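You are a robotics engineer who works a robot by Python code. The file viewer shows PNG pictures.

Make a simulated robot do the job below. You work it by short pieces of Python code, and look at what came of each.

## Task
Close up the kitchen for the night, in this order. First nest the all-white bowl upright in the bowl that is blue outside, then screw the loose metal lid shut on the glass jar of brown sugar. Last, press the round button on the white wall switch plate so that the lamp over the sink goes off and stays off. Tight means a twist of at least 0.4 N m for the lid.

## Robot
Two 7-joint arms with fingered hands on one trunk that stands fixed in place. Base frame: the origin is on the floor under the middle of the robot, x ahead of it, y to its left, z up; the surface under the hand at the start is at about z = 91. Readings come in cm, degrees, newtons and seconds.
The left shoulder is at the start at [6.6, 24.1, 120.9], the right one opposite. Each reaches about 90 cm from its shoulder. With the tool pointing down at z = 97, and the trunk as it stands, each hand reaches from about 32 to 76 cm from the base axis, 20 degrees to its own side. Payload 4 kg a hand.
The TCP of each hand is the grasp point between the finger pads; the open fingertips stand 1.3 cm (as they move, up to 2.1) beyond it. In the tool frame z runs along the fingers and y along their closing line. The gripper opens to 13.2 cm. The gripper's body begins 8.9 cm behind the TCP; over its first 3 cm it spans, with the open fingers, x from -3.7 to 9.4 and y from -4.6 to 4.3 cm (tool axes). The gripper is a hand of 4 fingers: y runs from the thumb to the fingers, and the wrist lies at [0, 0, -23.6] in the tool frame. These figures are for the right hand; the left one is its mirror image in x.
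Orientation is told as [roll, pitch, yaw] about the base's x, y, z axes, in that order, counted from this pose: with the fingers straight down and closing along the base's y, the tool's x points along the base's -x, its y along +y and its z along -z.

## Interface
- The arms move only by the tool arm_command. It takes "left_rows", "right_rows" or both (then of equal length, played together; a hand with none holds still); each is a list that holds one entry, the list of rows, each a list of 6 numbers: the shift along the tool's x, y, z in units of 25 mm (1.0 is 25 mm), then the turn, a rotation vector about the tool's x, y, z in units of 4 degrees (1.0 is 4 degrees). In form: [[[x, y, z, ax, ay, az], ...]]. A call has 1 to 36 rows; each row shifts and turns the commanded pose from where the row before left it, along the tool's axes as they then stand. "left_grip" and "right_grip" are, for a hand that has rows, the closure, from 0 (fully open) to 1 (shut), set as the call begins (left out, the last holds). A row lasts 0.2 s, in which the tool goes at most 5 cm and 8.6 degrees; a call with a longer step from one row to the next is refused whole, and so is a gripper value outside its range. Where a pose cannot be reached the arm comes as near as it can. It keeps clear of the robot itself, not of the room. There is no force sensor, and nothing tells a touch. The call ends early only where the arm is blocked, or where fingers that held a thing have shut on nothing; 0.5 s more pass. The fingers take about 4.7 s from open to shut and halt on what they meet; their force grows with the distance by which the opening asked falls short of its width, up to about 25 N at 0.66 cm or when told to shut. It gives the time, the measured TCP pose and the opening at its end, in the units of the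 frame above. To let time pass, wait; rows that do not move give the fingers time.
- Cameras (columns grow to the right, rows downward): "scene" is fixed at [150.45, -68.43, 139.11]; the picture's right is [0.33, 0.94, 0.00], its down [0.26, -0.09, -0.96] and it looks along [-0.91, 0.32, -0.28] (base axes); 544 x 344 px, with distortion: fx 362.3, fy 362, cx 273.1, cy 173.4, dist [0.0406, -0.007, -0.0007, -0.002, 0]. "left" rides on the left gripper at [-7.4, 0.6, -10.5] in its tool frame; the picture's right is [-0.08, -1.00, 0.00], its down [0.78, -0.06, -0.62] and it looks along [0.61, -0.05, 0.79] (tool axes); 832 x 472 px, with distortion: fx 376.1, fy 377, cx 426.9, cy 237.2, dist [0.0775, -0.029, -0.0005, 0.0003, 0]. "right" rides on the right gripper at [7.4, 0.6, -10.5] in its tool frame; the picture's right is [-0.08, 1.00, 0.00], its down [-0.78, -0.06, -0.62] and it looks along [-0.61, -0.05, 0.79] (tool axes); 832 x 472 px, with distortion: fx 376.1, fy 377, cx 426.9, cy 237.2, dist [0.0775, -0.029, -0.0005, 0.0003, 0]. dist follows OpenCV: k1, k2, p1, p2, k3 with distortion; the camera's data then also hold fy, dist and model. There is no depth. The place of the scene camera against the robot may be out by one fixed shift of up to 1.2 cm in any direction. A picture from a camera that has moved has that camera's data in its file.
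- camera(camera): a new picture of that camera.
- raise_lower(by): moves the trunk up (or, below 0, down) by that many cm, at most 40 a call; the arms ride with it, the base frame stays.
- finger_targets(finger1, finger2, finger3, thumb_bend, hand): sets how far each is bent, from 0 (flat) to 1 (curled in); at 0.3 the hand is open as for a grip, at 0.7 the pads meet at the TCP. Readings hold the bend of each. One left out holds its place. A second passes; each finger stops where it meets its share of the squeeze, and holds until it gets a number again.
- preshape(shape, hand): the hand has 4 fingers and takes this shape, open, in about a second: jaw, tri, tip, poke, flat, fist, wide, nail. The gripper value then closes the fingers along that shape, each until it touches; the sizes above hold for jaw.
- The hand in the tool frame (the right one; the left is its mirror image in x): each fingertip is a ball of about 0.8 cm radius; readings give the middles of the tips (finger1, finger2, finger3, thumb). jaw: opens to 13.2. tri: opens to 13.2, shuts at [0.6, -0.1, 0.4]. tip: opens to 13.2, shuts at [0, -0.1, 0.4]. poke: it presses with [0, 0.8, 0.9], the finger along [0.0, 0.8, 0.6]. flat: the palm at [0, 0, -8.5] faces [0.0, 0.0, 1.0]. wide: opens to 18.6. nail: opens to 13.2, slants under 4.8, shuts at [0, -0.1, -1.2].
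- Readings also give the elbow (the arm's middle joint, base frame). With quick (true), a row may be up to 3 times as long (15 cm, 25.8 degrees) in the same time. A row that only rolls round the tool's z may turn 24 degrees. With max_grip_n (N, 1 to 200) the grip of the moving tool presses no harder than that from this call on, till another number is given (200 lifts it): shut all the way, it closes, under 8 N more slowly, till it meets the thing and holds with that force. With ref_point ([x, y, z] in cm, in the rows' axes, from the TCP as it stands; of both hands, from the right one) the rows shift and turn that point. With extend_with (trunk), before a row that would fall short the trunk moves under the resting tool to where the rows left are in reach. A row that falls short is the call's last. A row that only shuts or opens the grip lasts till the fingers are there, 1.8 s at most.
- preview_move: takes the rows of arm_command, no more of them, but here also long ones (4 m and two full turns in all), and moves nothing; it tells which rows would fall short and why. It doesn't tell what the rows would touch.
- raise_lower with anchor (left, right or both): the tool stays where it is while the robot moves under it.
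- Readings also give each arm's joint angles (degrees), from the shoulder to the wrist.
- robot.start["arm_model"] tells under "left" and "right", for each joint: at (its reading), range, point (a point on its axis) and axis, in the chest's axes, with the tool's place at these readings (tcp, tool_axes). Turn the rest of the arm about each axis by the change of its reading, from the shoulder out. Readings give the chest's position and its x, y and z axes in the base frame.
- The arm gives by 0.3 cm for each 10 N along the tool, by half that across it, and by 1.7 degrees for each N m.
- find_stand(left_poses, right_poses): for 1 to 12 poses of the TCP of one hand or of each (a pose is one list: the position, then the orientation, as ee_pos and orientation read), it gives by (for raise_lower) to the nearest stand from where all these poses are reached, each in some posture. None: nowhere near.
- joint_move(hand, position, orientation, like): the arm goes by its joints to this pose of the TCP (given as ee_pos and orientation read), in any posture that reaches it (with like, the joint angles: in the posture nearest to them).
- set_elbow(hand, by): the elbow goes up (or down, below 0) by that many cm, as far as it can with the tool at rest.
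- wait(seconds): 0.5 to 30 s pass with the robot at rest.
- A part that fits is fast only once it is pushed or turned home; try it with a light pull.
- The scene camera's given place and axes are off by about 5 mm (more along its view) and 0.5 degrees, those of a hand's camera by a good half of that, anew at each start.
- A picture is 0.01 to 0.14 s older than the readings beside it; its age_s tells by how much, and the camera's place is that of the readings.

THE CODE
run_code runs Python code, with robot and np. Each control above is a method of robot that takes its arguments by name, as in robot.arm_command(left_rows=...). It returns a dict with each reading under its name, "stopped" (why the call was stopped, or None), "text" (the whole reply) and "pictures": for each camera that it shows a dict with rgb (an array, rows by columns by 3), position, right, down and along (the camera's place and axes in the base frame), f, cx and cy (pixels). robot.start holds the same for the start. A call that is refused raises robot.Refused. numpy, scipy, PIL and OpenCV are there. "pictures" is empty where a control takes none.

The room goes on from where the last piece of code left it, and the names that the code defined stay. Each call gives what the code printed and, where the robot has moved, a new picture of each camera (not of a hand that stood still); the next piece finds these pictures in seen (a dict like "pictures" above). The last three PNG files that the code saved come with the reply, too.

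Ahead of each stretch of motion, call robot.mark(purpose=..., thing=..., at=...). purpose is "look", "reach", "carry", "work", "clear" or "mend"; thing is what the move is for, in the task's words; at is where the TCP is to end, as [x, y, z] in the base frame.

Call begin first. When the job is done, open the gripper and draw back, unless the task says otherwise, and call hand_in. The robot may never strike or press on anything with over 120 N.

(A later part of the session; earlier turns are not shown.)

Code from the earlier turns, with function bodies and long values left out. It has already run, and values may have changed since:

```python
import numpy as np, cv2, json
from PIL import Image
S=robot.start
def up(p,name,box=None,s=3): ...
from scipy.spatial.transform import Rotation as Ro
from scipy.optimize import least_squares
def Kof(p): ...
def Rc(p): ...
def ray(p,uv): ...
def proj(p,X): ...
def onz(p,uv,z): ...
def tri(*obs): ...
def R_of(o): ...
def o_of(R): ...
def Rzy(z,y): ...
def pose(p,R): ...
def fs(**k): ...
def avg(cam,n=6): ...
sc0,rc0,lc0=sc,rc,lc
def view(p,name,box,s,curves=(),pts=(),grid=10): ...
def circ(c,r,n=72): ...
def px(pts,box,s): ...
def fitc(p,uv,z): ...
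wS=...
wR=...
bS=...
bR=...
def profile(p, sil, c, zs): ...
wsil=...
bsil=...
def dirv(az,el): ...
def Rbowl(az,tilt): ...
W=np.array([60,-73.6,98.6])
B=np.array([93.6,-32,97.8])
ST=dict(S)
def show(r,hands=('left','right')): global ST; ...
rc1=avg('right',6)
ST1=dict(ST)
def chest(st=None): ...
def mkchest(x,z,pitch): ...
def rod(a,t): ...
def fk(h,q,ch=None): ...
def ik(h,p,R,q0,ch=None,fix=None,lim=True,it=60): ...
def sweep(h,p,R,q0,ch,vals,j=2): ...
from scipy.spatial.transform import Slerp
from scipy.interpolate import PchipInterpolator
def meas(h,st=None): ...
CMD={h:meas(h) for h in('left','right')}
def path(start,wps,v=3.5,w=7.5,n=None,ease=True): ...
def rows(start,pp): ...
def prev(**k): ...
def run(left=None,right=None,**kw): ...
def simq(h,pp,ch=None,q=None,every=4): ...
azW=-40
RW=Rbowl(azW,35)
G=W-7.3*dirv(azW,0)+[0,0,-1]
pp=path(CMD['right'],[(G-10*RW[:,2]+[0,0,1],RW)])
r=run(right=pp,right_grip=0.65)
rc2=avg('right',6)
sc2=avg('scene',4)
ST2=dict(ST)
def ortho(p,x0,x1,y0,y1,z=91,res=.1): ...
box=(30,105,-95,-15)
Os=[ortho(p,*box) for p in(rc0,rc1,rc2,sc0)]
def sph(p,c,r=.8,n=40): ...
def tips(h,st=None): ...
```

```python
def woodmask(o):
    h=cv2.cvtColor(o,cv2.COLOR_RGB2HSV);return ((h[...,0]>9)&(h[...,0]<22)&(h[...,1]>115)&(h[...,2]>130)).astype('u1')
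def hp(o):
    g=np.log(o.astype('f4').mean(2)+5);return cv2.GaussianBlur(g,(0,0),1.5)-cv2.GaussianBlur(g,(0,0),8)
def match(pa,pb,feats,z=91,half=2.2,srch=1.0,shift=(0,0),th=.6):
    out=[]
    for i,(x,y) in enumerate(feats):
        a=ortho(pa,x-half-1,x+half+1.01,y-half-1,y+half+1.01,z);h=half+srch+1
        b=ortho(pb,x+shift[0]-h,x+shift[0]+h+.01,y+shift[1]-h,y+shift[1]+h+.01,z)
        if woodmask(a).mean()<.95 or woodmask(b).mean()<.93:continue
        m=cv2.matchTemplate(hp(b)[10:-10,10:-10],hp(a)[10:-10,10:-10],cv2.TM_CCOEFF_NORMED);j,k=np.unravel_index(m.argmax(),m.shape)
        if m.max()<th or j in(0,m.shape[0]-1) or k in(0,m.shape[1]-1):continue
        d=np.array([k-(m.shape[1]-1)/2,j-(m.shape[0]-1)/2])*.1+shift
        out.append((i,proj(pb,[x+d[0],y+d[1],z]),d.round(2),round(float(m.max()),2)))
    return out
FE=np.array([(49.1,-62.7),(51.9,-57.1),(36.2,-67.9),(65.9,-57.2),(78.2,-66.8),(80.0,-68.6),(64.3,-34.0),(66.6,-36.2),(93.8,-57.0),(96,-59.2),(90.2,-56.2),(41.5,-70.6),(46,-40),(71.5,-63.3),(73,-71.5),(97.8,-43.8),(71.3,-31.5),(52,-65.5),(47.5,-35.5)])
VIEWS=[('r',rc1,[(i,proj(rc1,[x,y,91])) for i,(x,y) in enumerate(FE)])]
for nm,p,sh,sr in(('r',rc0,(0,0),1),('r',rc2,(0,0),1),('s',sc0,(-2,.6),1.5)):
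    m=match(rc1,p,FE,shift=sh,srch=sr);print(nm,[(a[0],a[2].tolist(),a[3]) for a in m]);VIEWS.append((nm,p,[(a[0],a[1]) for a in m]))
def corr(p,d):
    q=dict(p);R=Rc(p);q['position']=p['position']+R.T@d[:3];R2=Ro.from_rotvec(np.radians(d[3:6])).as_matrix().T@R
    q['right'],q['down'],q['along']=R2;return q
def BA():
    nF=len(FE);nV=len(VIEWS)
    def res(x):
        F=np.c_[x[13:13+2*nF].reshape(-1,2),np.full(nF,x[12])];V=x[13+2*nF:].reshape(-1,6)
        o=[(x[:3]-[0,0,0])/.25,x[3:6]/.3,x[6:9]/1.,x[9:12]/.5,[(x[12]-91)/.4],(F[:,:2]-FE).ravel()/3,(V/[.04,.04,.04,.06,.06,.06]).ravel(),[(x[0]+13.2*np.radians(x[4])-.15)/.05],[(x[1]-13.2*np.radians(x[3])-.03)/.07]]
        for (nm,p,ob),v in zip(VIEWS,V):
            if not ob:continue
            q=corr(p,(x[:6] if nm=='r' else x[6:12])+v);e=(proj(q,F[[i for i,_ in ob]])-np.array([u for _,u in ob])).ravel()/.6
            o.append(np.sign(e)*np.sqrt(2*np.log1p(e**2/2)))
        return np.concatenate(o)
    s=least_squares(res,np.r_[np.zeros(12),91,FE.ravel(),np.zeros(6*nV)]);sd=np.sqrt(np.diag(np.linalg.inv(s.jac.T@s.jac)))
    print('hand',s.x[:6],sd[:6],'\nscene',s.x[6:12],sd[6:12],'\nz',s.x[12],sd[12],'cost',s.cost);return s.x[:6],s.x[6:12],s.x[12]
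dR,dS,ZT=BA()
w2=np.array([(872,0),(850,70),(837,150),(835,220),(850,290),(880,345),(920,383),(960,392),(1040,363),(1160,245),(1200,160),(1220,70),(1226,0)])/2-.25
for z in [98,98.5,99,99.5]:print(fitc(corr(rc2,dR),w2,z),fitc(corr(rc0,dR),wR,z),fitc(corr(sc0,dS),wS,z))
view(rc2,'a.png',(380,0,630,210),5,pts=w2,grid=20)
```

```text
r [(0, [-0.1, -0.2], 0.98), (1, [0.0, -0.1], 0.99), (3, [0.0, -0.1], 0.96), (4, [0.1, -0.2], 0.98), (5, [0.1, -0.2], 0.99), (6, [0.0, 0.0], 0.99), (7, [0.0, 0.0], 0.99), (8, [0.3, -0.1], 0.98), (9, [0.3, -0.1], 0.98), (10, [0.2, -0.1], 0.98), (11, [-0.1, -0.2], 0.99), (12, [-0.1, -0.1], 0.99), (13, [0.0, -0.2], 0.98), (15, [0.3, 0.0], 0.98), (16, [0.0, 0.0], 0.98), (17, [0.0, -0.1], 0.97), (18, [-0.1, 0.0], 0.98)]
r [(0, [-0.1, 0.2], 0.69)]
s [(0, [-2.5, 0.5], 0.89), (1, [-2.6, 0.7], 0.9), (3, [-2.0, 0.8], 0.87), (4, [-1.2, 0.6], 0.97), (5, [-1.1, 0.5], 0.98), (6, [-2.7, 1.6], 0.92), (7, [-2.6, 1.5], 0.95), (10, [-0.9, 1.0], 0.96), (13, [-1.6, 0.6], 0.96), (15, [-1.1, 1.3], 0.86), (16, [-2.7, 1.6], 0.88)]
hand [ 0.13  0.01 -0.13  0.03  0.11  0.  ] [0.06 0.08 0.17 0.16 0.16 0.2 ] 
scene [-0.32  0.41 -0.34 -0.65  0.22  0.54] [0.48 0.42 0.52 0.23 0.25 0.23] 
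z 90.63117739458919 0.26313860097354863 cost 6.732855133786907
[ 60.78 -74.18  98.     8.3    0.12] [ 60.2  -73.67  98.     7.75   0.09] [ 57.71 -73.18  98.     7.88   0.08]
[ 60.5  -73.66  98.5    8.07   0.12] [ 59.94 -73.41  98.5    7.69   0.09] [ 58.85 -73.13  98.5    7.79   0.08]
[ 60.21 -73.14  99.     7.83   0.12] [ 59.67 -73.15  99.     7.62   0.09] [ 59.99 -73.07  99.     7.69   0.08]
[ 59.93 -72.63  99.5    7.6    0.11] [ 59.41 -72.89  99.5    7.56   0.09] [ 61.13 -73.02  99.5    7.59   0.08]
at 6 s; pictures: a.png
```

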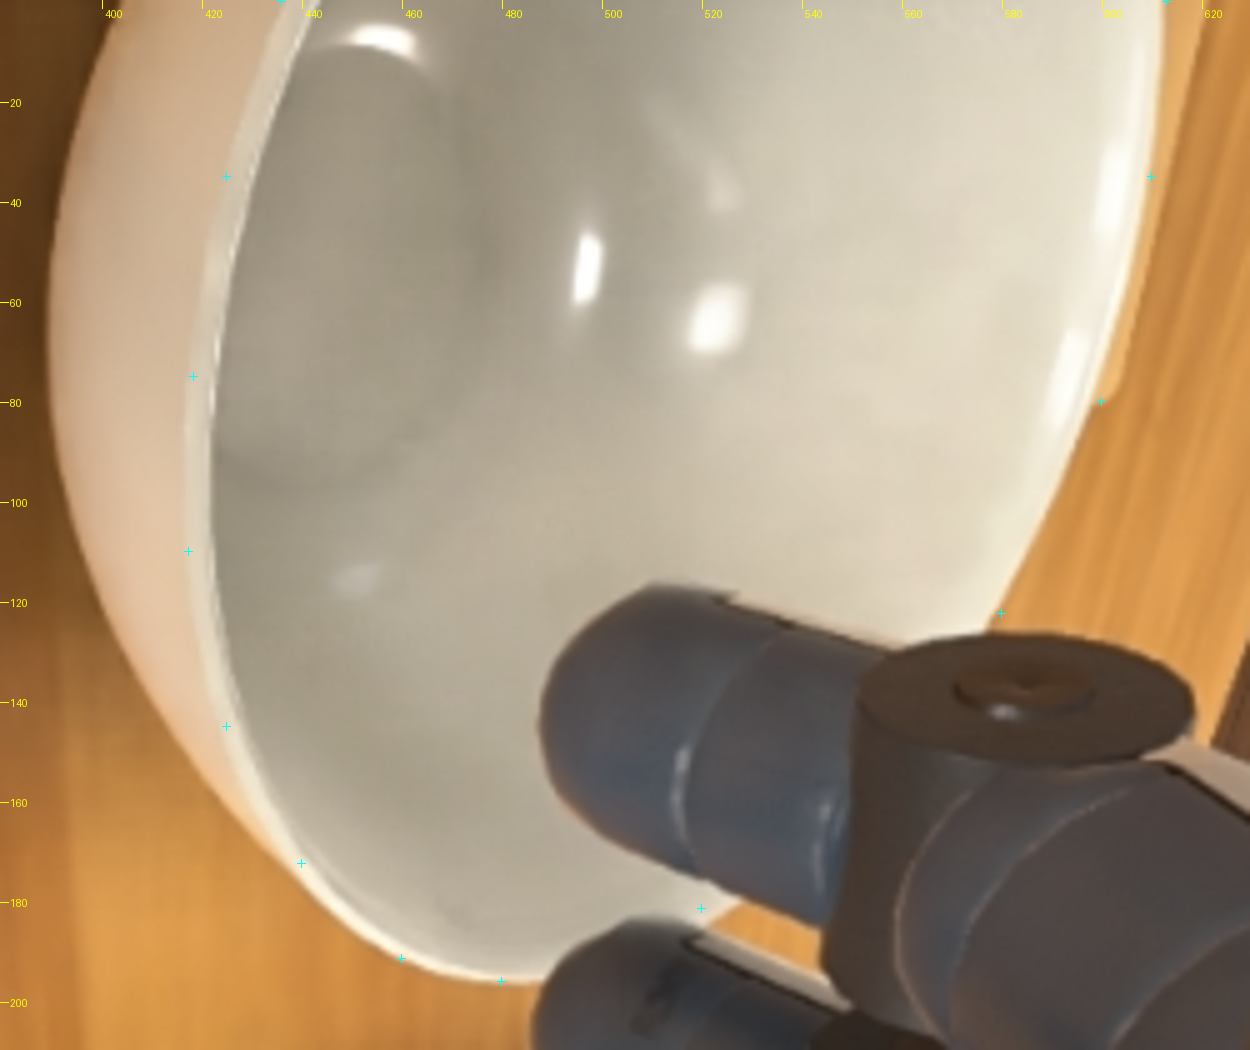

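```python
W=np.array([60.0,-73.0,99.1])
def polar(X,c): d=X[:,:2]-c[:2];return np.c_[np.degrees(np.arctan2(d[:,1],d[:,0])),np.linalg.norm(d,axis=1)].round(2).tolist()
for z in(98.8,99.1,99.4):
    print(z,'r2',polar(onz(corr(rc2,dR),w2[:5],z),W));print('   s',polar(onz(corr(sc0,dS),wS[3:8],z),W));print('   r0',polar(onz(corr(rc0,dR),wR[3:8],z),W))
```

```text
98.8 r2 [[102.24, 7.51], [113.61, 7.46], [127.09, 7.43], [140.09, 7.49], [155.98, 7.5]]
   s [[-162.97, 8.18], [174.84, 8.22], [156.64, 8.3], [131.28, 7.95], [96.9, 7.61]]
   r0 [[178.22, 7.84], [153.39, 7.75], [130.5, 7.49], [105.41, 7.32], [78.19, 7.37]]
99.1 r2 [[102.96, 7.71], [113.83, 7.67], [126.7, 7.64], [139.15, 7.68], [154.4, 7.64]]
   s [[-161.66, 7.46], [174.14, 7.49], [154.4, 7.63], [127.2, 7.49], [91.73, 7.53]]
   r0 [[177.15, 7.97], [152.91, 7.92], [130.66, 7.67], [106.28, 7.48], [79.64, 7.45]]
99.4 r2 [[103.64, 7.91], [114.04, 7.88], [126.33, 7.85], [138.24, 7.87], [152.89, 7.79]]
   s [[-160.08, 6.74], [173.28, 6.75], [151.73, 6.97], [122.62, 7.06], [86.49, 7.52]]
   r0 [[176.11, 8.1], [152.45, 8.09], [130.81, 7.85], [107.12, 7.63], [81.06, 7.54]]
at 6 s; pictures: none, as the robot has not moved
```

```python
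M=W-6.95*dirv(azW,0)+[0,0,-1.75];G=M-RW@np.array([0,-.1,.45]);print(G)
robot.mark(purpose='reach',thing='all-white bowl',at=[float(x) for x in G.round(1)])
pp=path(CMD['right'],[(G,RW)],v=2.2)
r=run(right=pp)
rc3=avg('right',3)
r=run(right=[(G,RW)],right_grip=1.0)
rc4=avg('right',3);sc4=avg('scene',4)
view(corr(rc3,dR),'a.png',(200,0,832,472),2,[circ(W,7.65)],grid=50)
view(corr(rc4,dR),'b.png',(200,0,832,472),2,[circ(W,7.65)],grid=50)
view(corr(sc4,dS),'c.png',(80,160,210,280),8,[circ(W,7.65)])
```

```text
[ 54.54 -68.42  97.78]
t 8.1 stopped None
  right [54.56, -68.43, 97.47] [34.9, -0.1, -130.2] w 4.56 q [134.6, 2.8, -78.0, 97.9, -81.9, 57.1, 111.6] elb [44.0, -28.72, 124.22]
  chest [11.17, 0.03, 110.11] 18.19 [-11.2, 23.9]
   right meas-cmd [ 0.02 -0.01 -0.31] [-0.01  0.14 -0.2 ] tips [[2.3, 3.15, 0.51], [0.0, 3.06, 0.46], [-2.21, 3.08, 0.54], [-0.01, -3.35, 0.37]] [0.56, 0.56, 0.56, 0.56]
["right joints allow a turn about the tool's z of: [60.0, -330.0]"]
t 10.5 stopped None
  right [54.57, -68.44, 97.42] [34.8, -0.2, -130.3] w 0.37 q [134.6, 2.8, -78.0, 97.9, -82.0, 57.1, 111.7] elb [43.94, -28.67, 123.89]
  chest [11.18, 0.01, 110.1] 18.21 [-11.2, 23.9]
   right meas-cmd [ 0.03 -0.02 -0.36] [-0.02  0.28 -0.3 ] tips [[2.27, 0.81, 0.52], [0.01, 0.5, 0.34], [-2.3, 0.93, 0.47], [0.01, -1.09, 0.32]] [0.7, 0.71, 0.69, 0.68]
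["right joints allow a turn about the tool's z of: [60.0, -330.0]"]
at 10 s; pictures: scene, right, a.png, b.png, c.png
```

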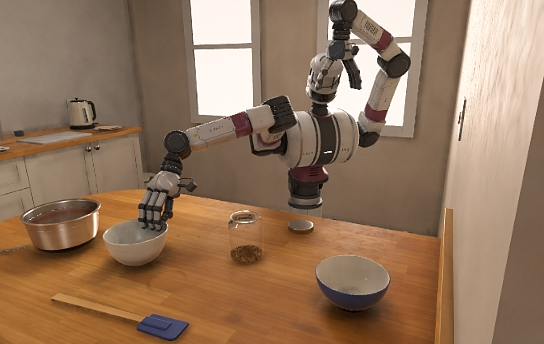

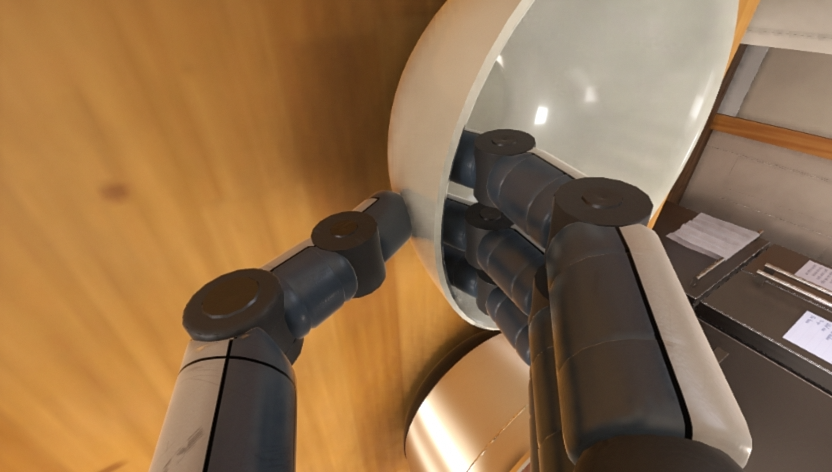

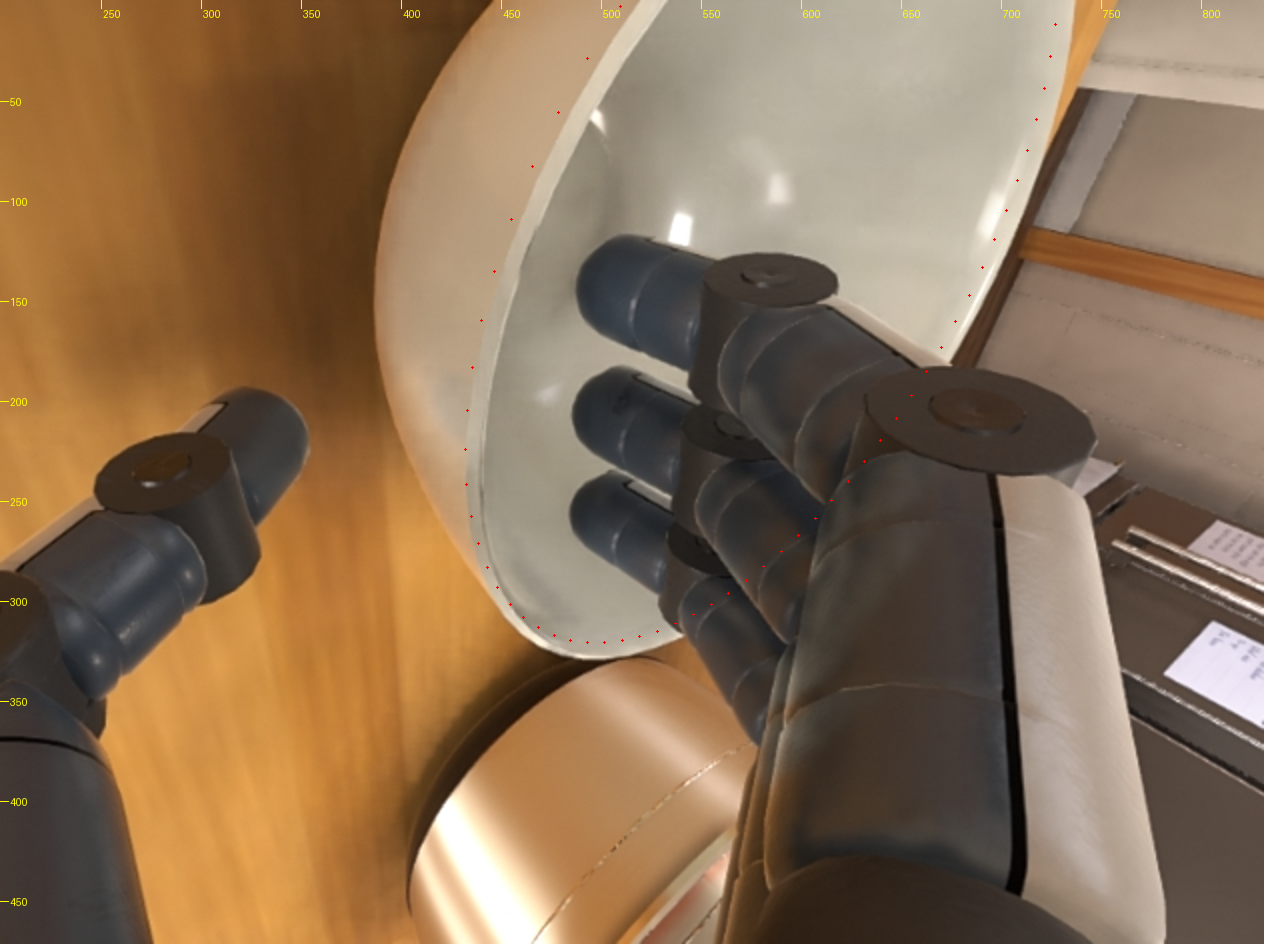

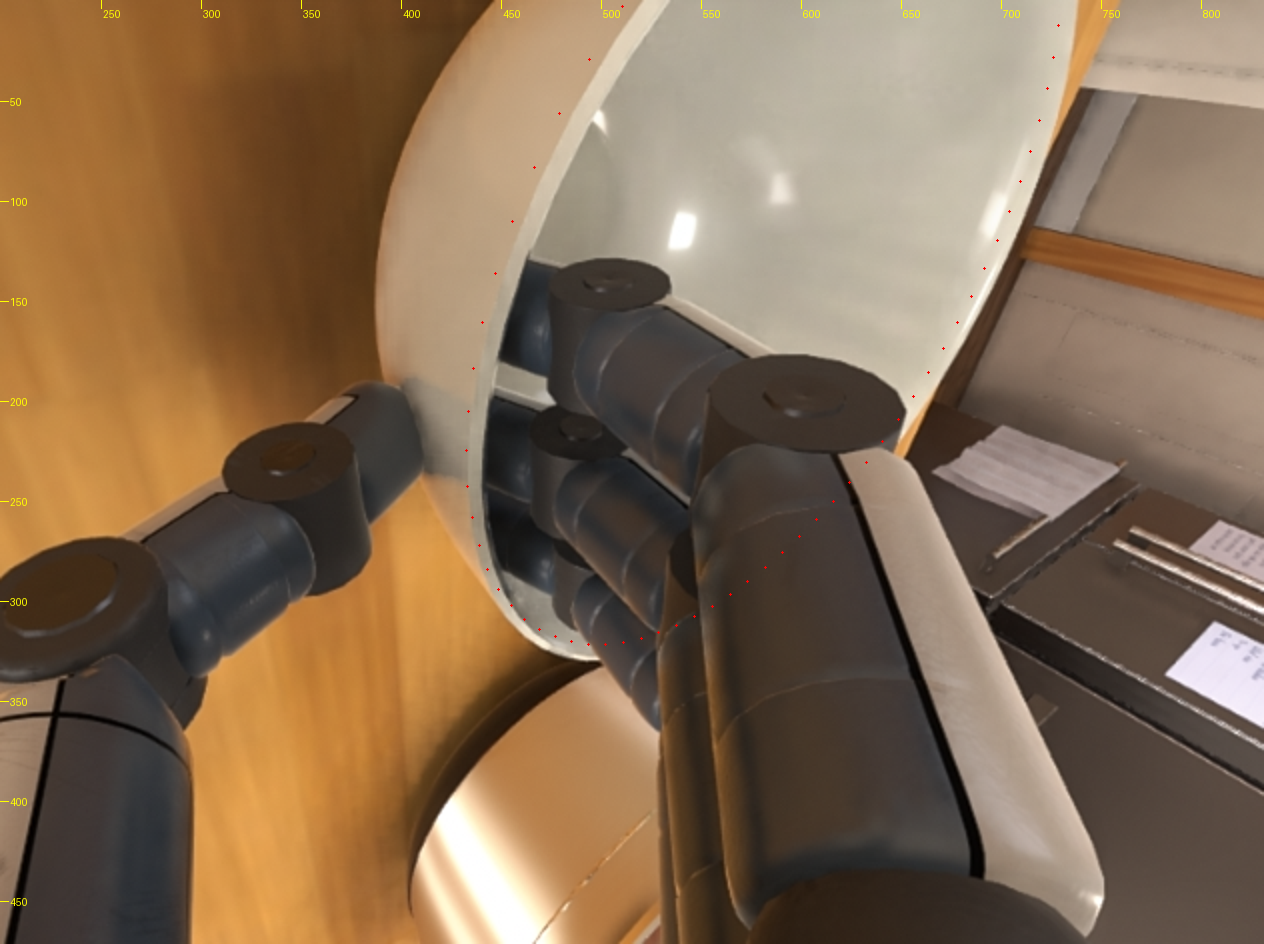

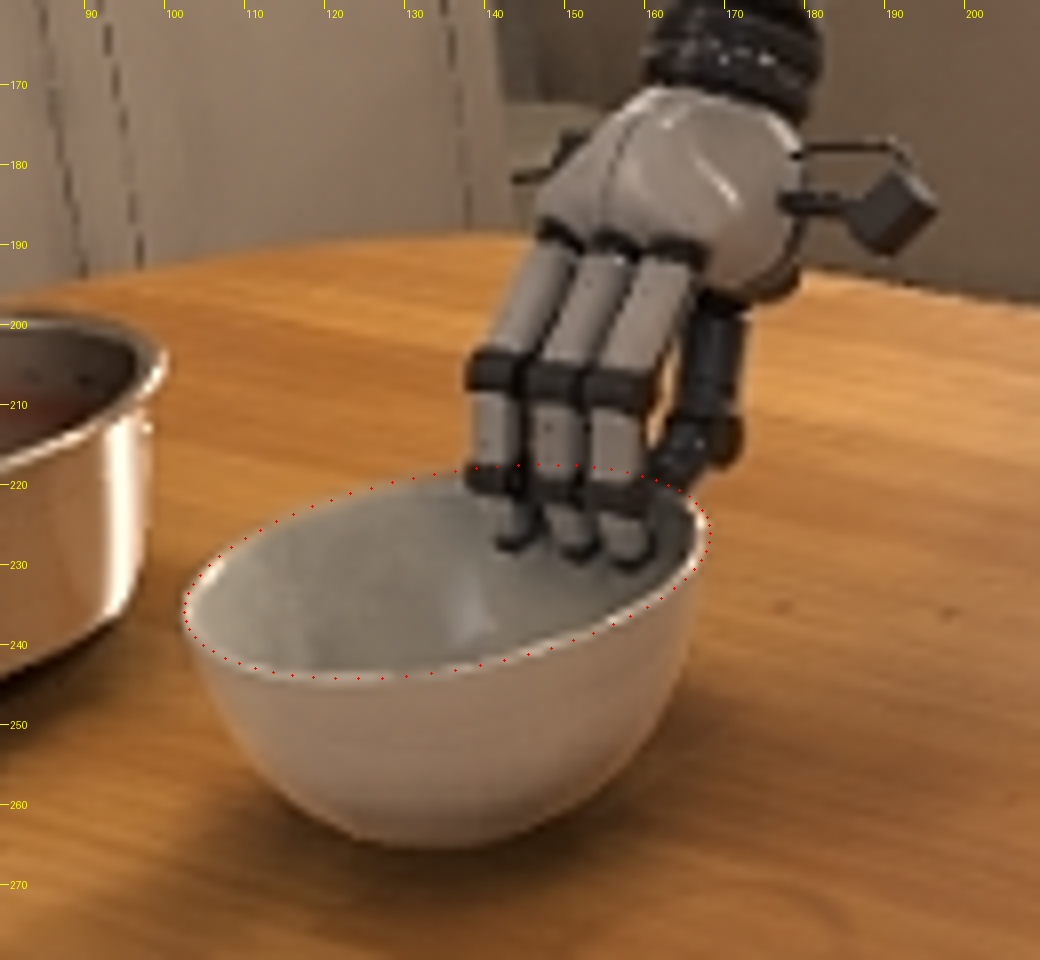

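```python
ST4=dict(ST)
robot.mark(purpose='carry',thing='all-white bowl',at=[87.5,-35.5,99.5])
pp=[(G+[0,0,h],RW) for h in(.4,1.0,1.8,2.8,3.8,4.5)]
r=run(right=pp)
rc5=avg('right',3);sc5=avg('scene',4)
def carried(X,st0,h='right'):
    p0,R0_=meas(h,st0);p,R=meas(h);return (np.array(X)-p0)@R0_@R.T+p
view(corr(rc5,dR),'b.png',(200,0,832,472),2,[carried(circ(W,7.65),ST4)],grid=50)
view(corr(sc5,dS),'c.png',(80,160,210,280),8,[carried(circ(W,7.65),ST4)])
```

```text
t 12.0 stopped None
  right [54.8, -68.41, 102.12] [34.7, -0.2, -130.2] w 0.32 q [137.6, 1.6, -81.9, 95.5, -88.1, 60.2, 116.9] elb [42.97, -28.02, 125.98]
  chest [11.18, 0.01, 110.11] 18.2 [-11.2, 23.9]
   right meas-cmd [ 0.26  0.01 -0.16] [ 0.04  0.36 -0.2 ] tips [[2.29, 0.92, 0.66], [-0.02, 0.64, 0.49], [-2.27, 0.97, 0.62], [-0.01, -1.06, 0.19]] [0.69, 0.71, 0.68, 0.68]
["right joints allow a turn about the tool's z of: [50.0, -290.0]"]
at 12 s; pictures: scene, right, b.png, c.png
```

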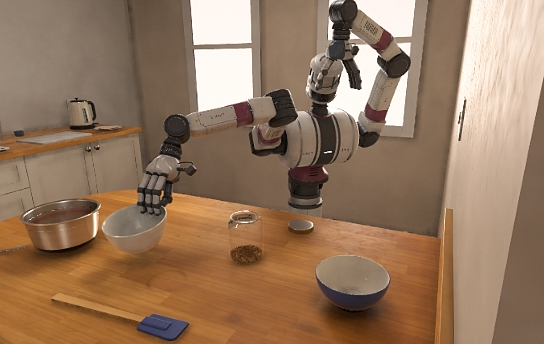

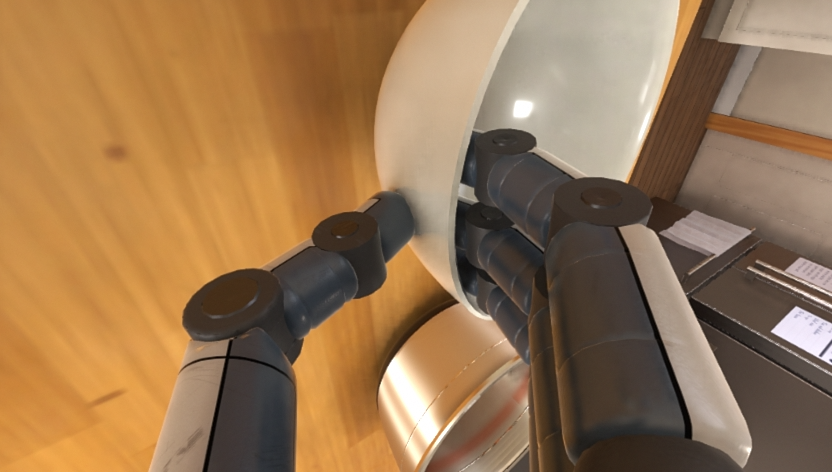

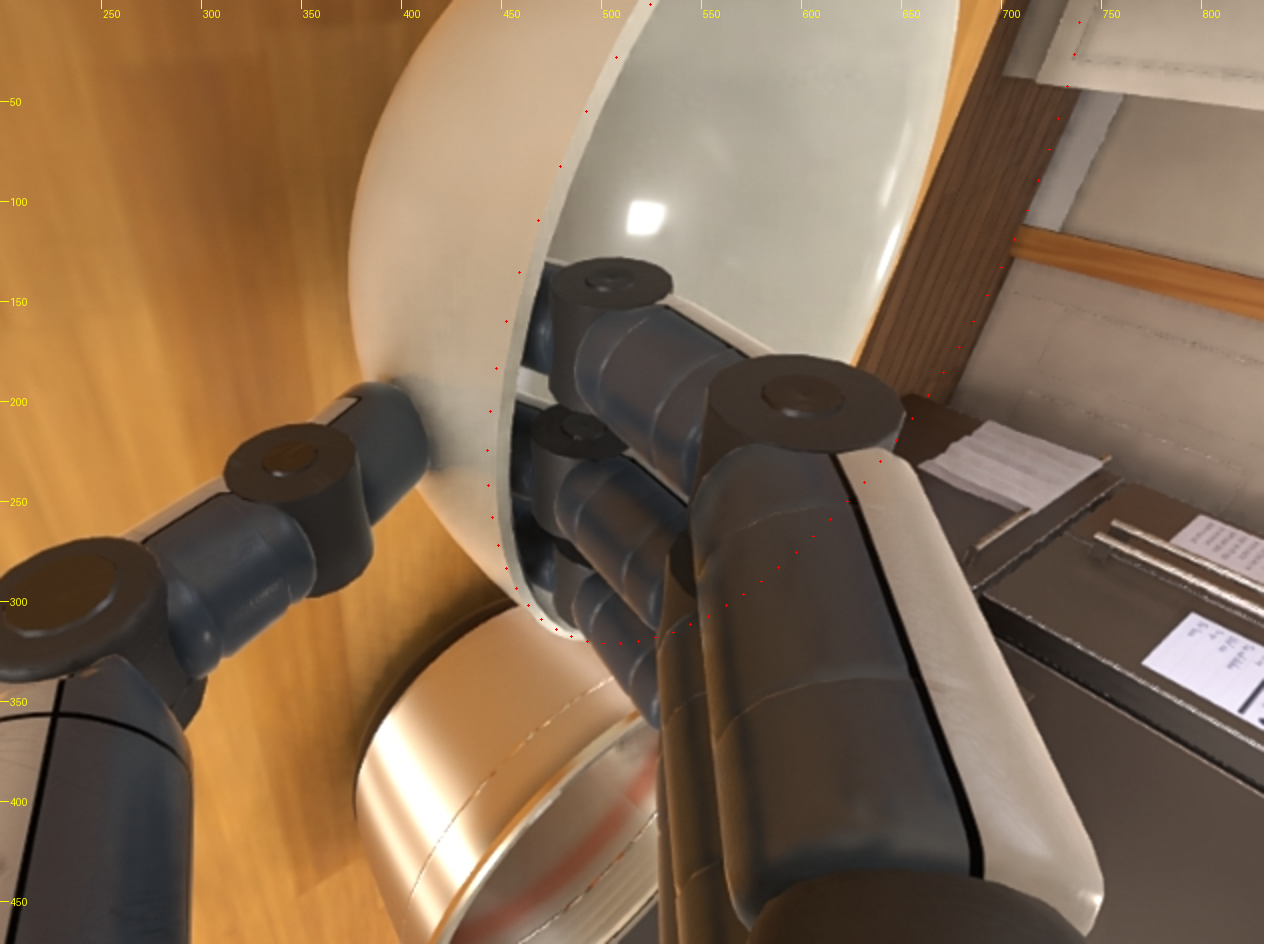

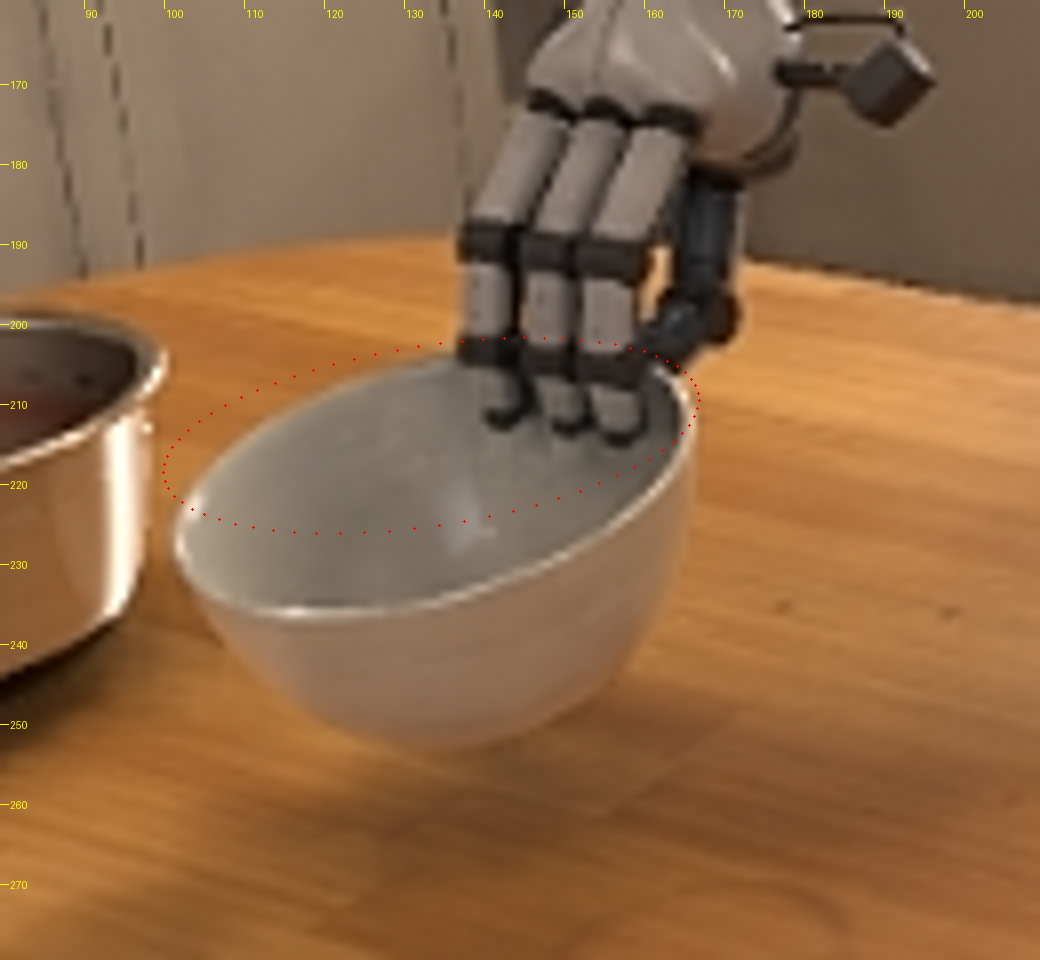

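```python
def circ3(c,nv,r,n=72):
    nv=np.array(nv,float);nv/=np.linalg.norm(nv);a=np.cross(nv,[1,0,0]);a/=np.linalg.norm(a);b=np.cross(nv,a);t=np.linspace(0,2*np.pi,n,endpoint=False)
    return np.array(c)+r*(np.outer(np.cos(t),a)+np.outer(np.sin(t),b))
def fit3(obs,c0,r0,rs=.05,ts=1.0):
    def res(x):
        C=circ3(x[:3],[x[3],x[4],1],x[5],360);o=[(x[5]-r0)/rs,x[3]/ts,x[4]/ts]
        for p,uv,sg in obs:
            U=proj(p,C);T=np.roll(U,-1,0)-np.roll(U,1,0);T/=np.linalg.norm(T,axis=1)[:,None]
            for u in uv:
                k=np.argmin(np.linalg.norm(U-u,axis=1));d=u-U[k];o.append((T[k,0]*d[1]-T[k,1]*d[0])/sg)
        return np.array(o)
    s=least_squares(res,np.r_[c0,0,0,r0],x_scale=[1,1,1,.1,.1,1]);x=s.x;nv=np.array([x[3],x[4],1]);nv/=np.linalg.norm(nv)
    print('c',x[:3],'tilt %.1f toward az %.0f r %.2f rms %.2f'%(np.degrees(np.arccos(nv[2])),np.degrees(np.arctan2(nv[1],nv[0])),x[5],np.sqrt(np.mean(s.fun**2))));return x[:3],nv,x[5]
a4=px([(640,0),(590,75),(545,165),(505,270),(482,370),(472,470),(480,560),(510,620),(560,657),(902,452),(960,350),(1010,240),(1055,120),(1078,0)],(200,0),2)
cW4,nW4,rW=fit3([(corr(rc4,dR),a4,3),(corr(sc0,dS),wS,1),(corr(rc2,dR),w2,2),(corr(rc0,dR),wR,1.5)],W,7.7,.2)
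a5=px([(632,0),(585,100),(545,210),(515,320),(498,430),(500,530),(525,605),(570,638),(853,365),(900,240),(940,120),(958,0)],(200,0),2)
s5=px([(175,540),(205,480),(280,415),(380,368),(450,352),(690,400),(680,470),(610,535),(500,590),(400,613),(300,618),(220,598)],(80,160),8)
cW5,nW5,_=fit3([(corr(rc5,dR),a5,3),(corr(sc5,dS),s5,1)],W+[0,0,3],rW)
p,R=meas('right');cT=R.T@(cW5-p);nT=R.T@nW5;print(cT,nT)
b1=np.array([(965,820),(985,785),(1030,759),(1075,753),(1120,764),(1147,792),(1153,820),(1138,855),(1100,878),(1055,885),(1005,874),(974,848)])/2-.25
B,nB,rB=fit3([(corr(rc1,dR),b1,1),(corr(rc0,dR),bR,1),(corr(sc0,dS),bS,1)],B,7.4,.5)
view(corr(rc1,dR),'a.png',(470,350,590,455),9,[circ3(B,nB,rB)],pts=b1)
view(corr(sc0,dS),'b.png',(305,245,400,320),10,[circ3(B,nB,rB)])
print(profile(corr(sc0,dS),wsil,cW4,cW4[2]-np.arange(0,9,.5)));print(profile(corr(sc0,dS),bsil,B,B[2]-np.arange(0,8,.5)))
```

```text
c [ 59.93 -73.13  99.19] tilt 0.6 toward az 169 r 7.70 rms 0.94
c [ 60.26 -73.06 102.55] tilt 9.8 toward az -41 r 7.73 rms 0.61
[-0.03  6.14  3.73] [-0.    0.7  -0.71]
c [ 94.03 -31.57  97.54] tilt 0.4 toward az -66 r 7.42 rms 0.44
[(np.float64(0.0), 7.69), (np.float64(0.5), 7.57), (np.float64(1.0), 7.47), (np.float64(1.5), 7.36), (np.float64(2.0), 7.26), (np.float64(2.5), 7.16), (np.float64(3.0), 7.03), (np.float64(3.5), 6.87), (np.float64(4.0), 6.7), (np.float64(4.5), 6.54), (np.float64(5.0), 6.33), (np.float64(5.5), 6.03), (np.float64(6.0), 5.74), (np.float64(6.5), 5.41), (np.float64(7.0), 4.97), (np.float64(7.5), 4.42), (np.float64(8.0), 3.74), (np.float64(8.5), 2.91)]
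[(np.float64(0.0), 7.48), (np.float64(0.5), 7.4), (np.float64(1.0), 7.31), (np.float64(1.5), 7.16), (np.float64(2.0), 7.0), (np.float64(2.5), 6.81), (np.float64(3.0), 6.57), (np.float64(3.5), 6.29), (np.float64(4.0), 5.94), (np.float64(4.5), 5.56), (np.float64(5.0), 5.1), (np.float64(5.5), 4.59), (np.float64(6.0), 3.91), (np.float64(6.5), 3.24), (np.float64(7.0), 2.56), (np.float64(7.5), 1.88)]
at 12 s; pictures: a.png, b.png
```

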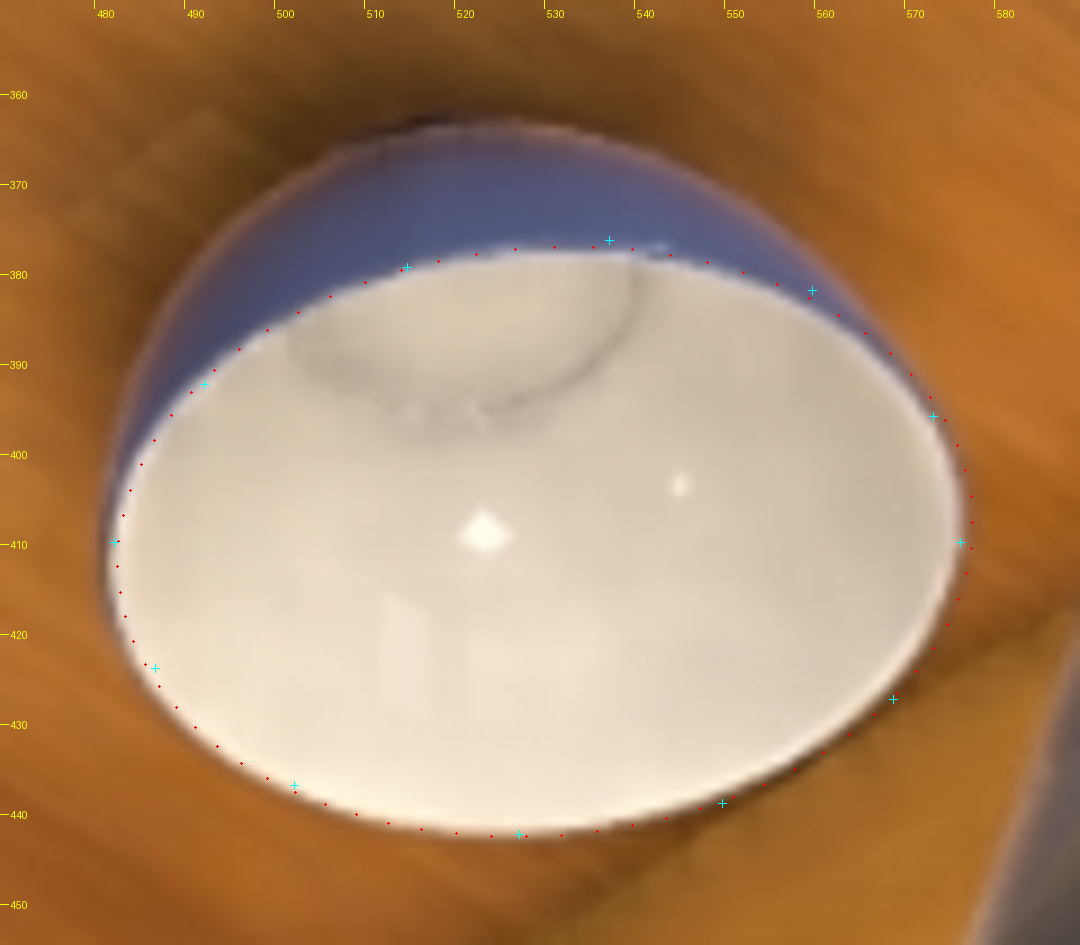

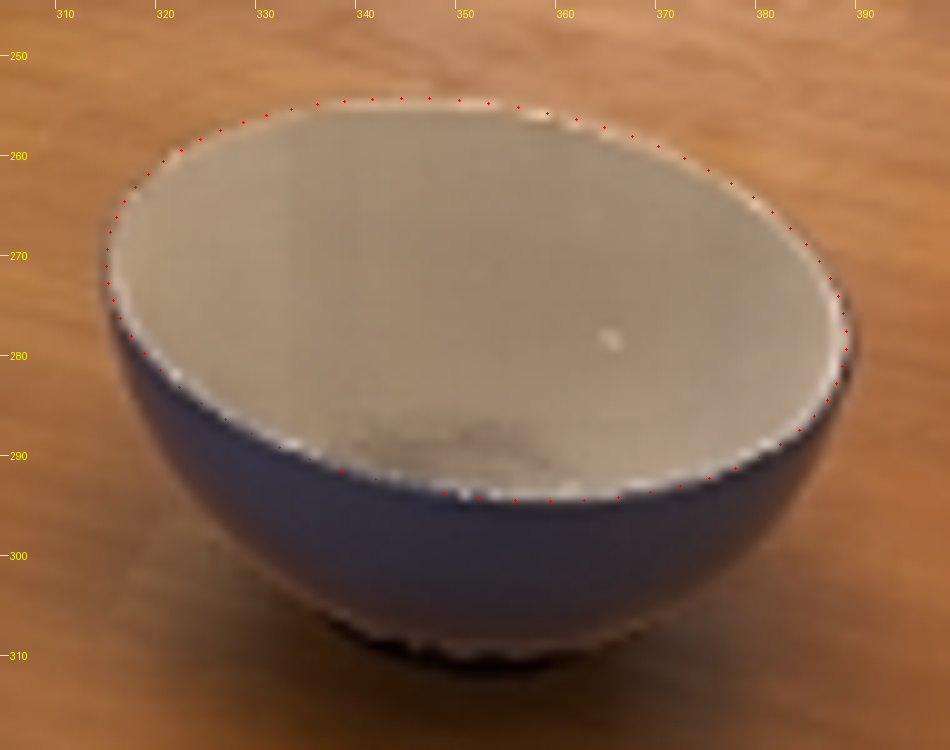

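```python
azB=15;RB=Rbowl(azB,43)
def tcpB(h,R=None,off=(0,0)):
    R=RB if R is None else R;return np.array([B[0]+off[0],B[1]+off[1],B[2]+h])-R@cT
H=tcpB(10);print(H,tcpB(3.1))
pp=path(CMD['right'],[([58,-65,109],Rbowl(-35,38)),([72,-52,111],Rbowl(-12,41)),([83.5,-38.5,109],Rbowl(8,43)),(H,RB)],v=2.6,w=5);print(len(pp))
r=prev(right=pp+path(pp[-1],[(tcpB(3),RB)],n=3));print(r['text'])
simq('right',pp+[(tcpB(3),RB)])
```

```text
[ 87.23 -33.36 106.08] [ 87.23 -33.36  99.18]
22
every row is in reach
right fingertips at the last pose, as now bent (base frame): [[87.9, -31.1, 98.8], [88.2, -33.4, 98.7], [89.1, -35.5, 98.9], [86.9, -33.7, 97.8]]
   0 [ 55.  -68.  103.6] [139.   1. -83.  95. -88.  61. 116.] e 0.00 elb [ 43. -28. 127.] wr [ 44. -59. 123.]
   4 [ 59.7 -63.4 109.6] [143.  -5. -84.  92. -91.  65. 118.] e 0.00 elb [ 42. -24. 129.] wr [ 47. -56. 128.]
   8 [ 67.2 -56.6 110.8] [142.  -9. -80.  87. -89.  67. 117.] e 0.00 elb [ 42. -22. 128.] wr [ 53. -52. 129.]
   12 [ 74.5 -49.3 110.9] [141. -12. -75.  79. -86.  68. 117.] e 0.00 elb [ 42. -20. 127.] wr [ 59. -47. 129.]
   16 [ 81.  -41.7 109.8] [138. -13. -71.  69. -84.  67. 118.] e 0.00 elb [ 43. -19. 125.] wr [ 65. -43. 127.]
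   20 [ 86.6 -34.3 106.7] [132. -11. -68.  55. -82.  66. 119.] e 0.00 elb [ 45. -20. 122.] wr [ 71. -38. 124.]
   22 [ 87.2 -33.4  99.1] [127. -13. -64.  59. -77.  61. 112.] e 0.00 elb [ 46. -19. 119.] wr [ 72. -38. 116.]
at 12 s; pictures: scene
```

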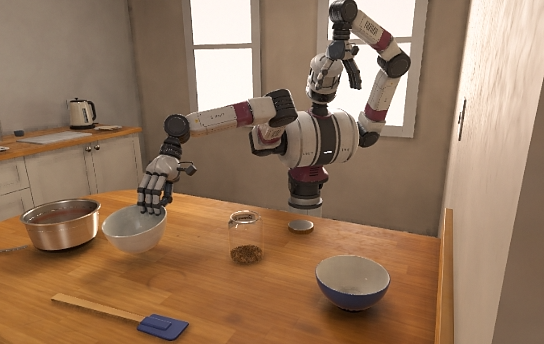

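```python
robot.mark(purpose='carry',thing='all-white bowl',at=[float(x) for x in tcpB(3.1).round(1)])
r=run(right=pp)
rc6=avg('right',3);sc6=avg('scene',4)
p,R=meas('right');cw=circ3(p+R@cT,R@nT,rW)
view(corr(rc6,dR),'b.png',(0,0,832,472),2,[cw,circ(B,rB)],grid=50)
view(corr(sc6,dS),'c.png',(290,170,420,320),7,[cw,circ(B,rB)])
```

```text
t 17.0 stopped None
  right [87.5, -33.76, 105.55] [42.8, -0.1, -75.1] w 0.32 q [130.7, -10.1, -66.9, 51.8, -82.8, 65.1, 119.7] elb [45.27, -20.86, 121.59]
  chest [11.2, 0.02, 110.1] 18.22 [-11.2, 23.9]
   right meas-cmd [ 0.27 -0.4  -0.53] [-0.15  0.17 -0.1 ] tips [[2.29, 0.92, 0.66], [-0.02, 0.64, 0.49], [-2.27, 0.97, 0.62], [-0.01, -1.06, 0.19]] [0.69, 0.71, 0.69, 0.68]
["right joints allow a turn about the tool's z of: [50.0, -290.0]"]
at 17 s; pictures: scene, right, b.png, c.png
```

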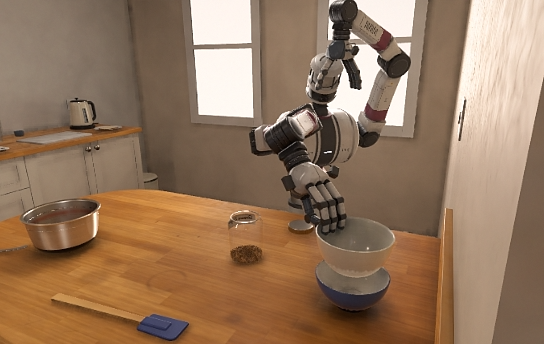

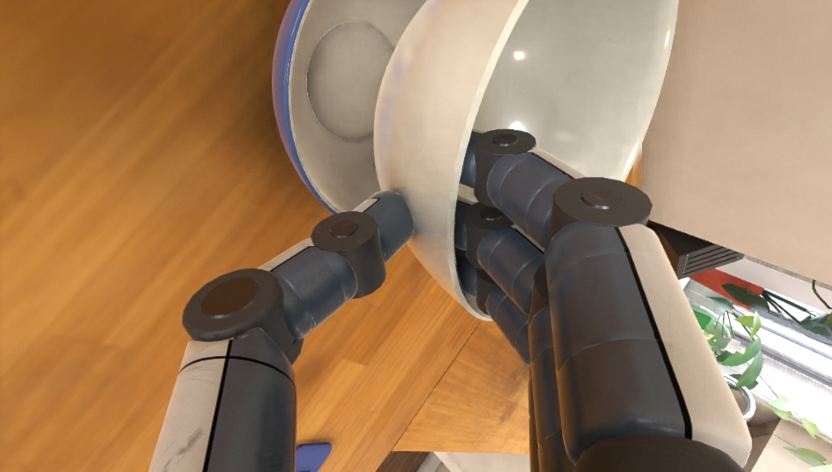

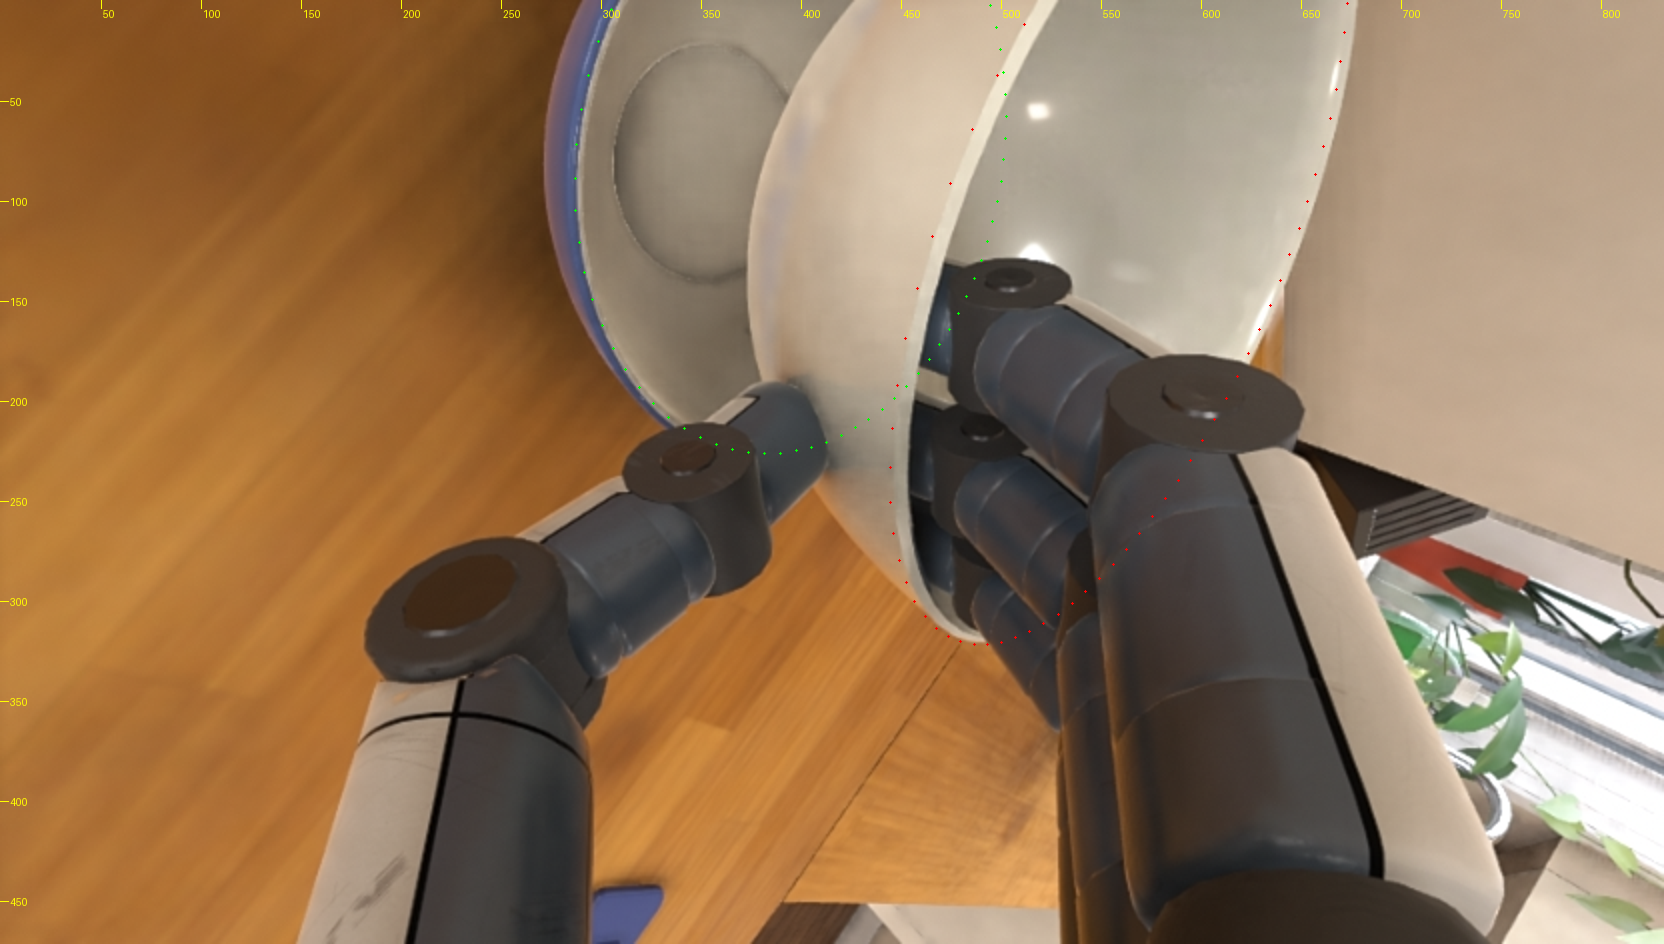

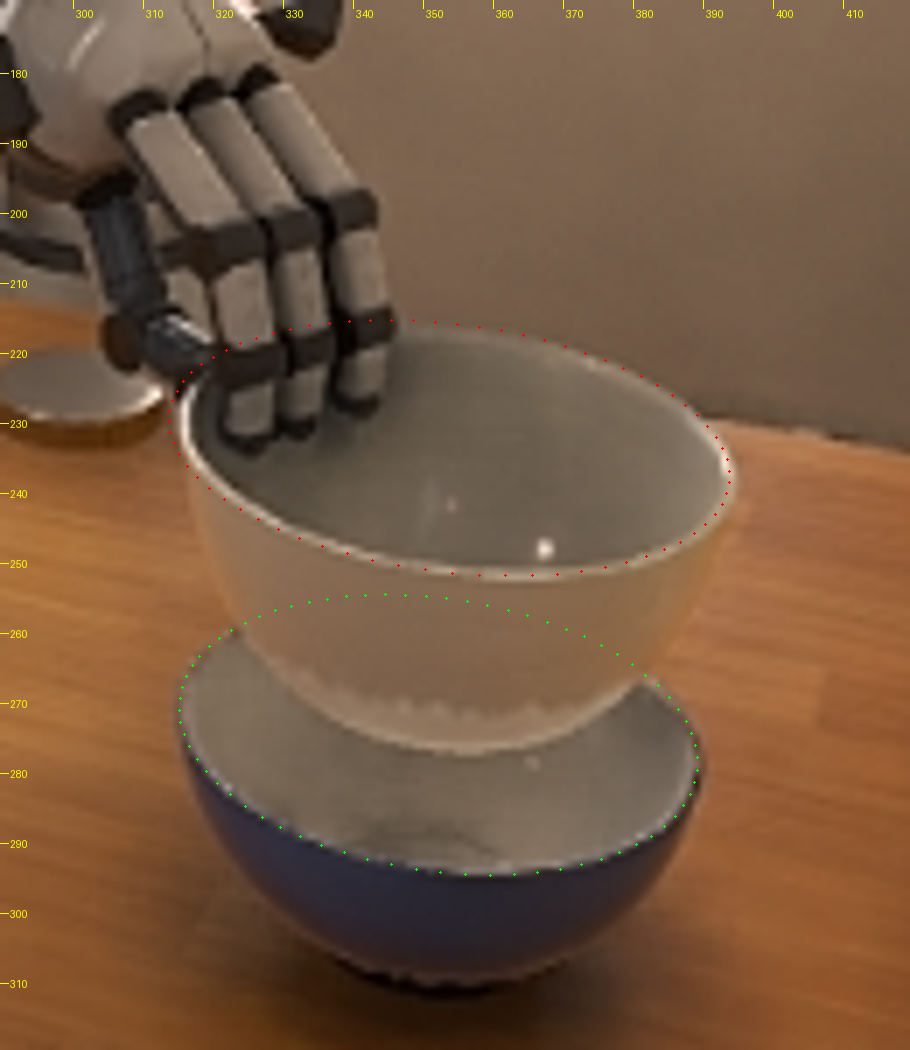

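```python
def rebase(*hs):
    for h in hs: CMD[h]=meas(h)
rebase('right')
T=tcpB(3.3,off=(0.1,-0.1));p0=CMD['right'][0]
pp=[(np.r_[p0[:2]+(T-p0)[:2]*min(1,f*2.5),p0[2]+(T[2]-p0[2])*f],RB) for f in(.12,.33,.55,.72,.84,.92,.97,1)]
r=run(right=pp)
rc7=avg('right',3);sc7=avg('scene',4)
p,R=meas('right');cw=circ3(p+R@cT,R@nT,rW);print(p+R@cT-B)
view(corr(rc7,dR),'b.png',(0,0,832,472),2,[cw,circ(B,rB)],grid=50)
view(corr(sc7,dS),'c.png',(290,200,420,320),8,[cw,circ(B,rB)])
```

```text
t 18.8 stopped None
  right [87.16, -33.39, 99.51] [43.0, -0.1, -75.1] w 0.44 q [127.5, -12.4, -63.8, 58.2, -78.4, 60.8, 112.5] elb [45.73, -19.43, 119.67]
  chest [11.14, 0.03, 110.13] 18.16 [-11.2, 23.9]
   right meas-cmd [-0.17  0.07  0.13] [-0.1  -0.03 -0.1 ] tips [[2.27, 0.88, 0.5], [0.03, 0.51, 0.54], [-2.27, 0.97, 0.62], [0.01, -1.17, 0.14]] [0.7, 0.71, 0.69, 0.68]
["right joints allow a turn about the tool's z of: [60.0, -290.0]"]
[-0.06 -0.04  3.43]
at 19 s; pictures: scene, right, b.png, c.png
```

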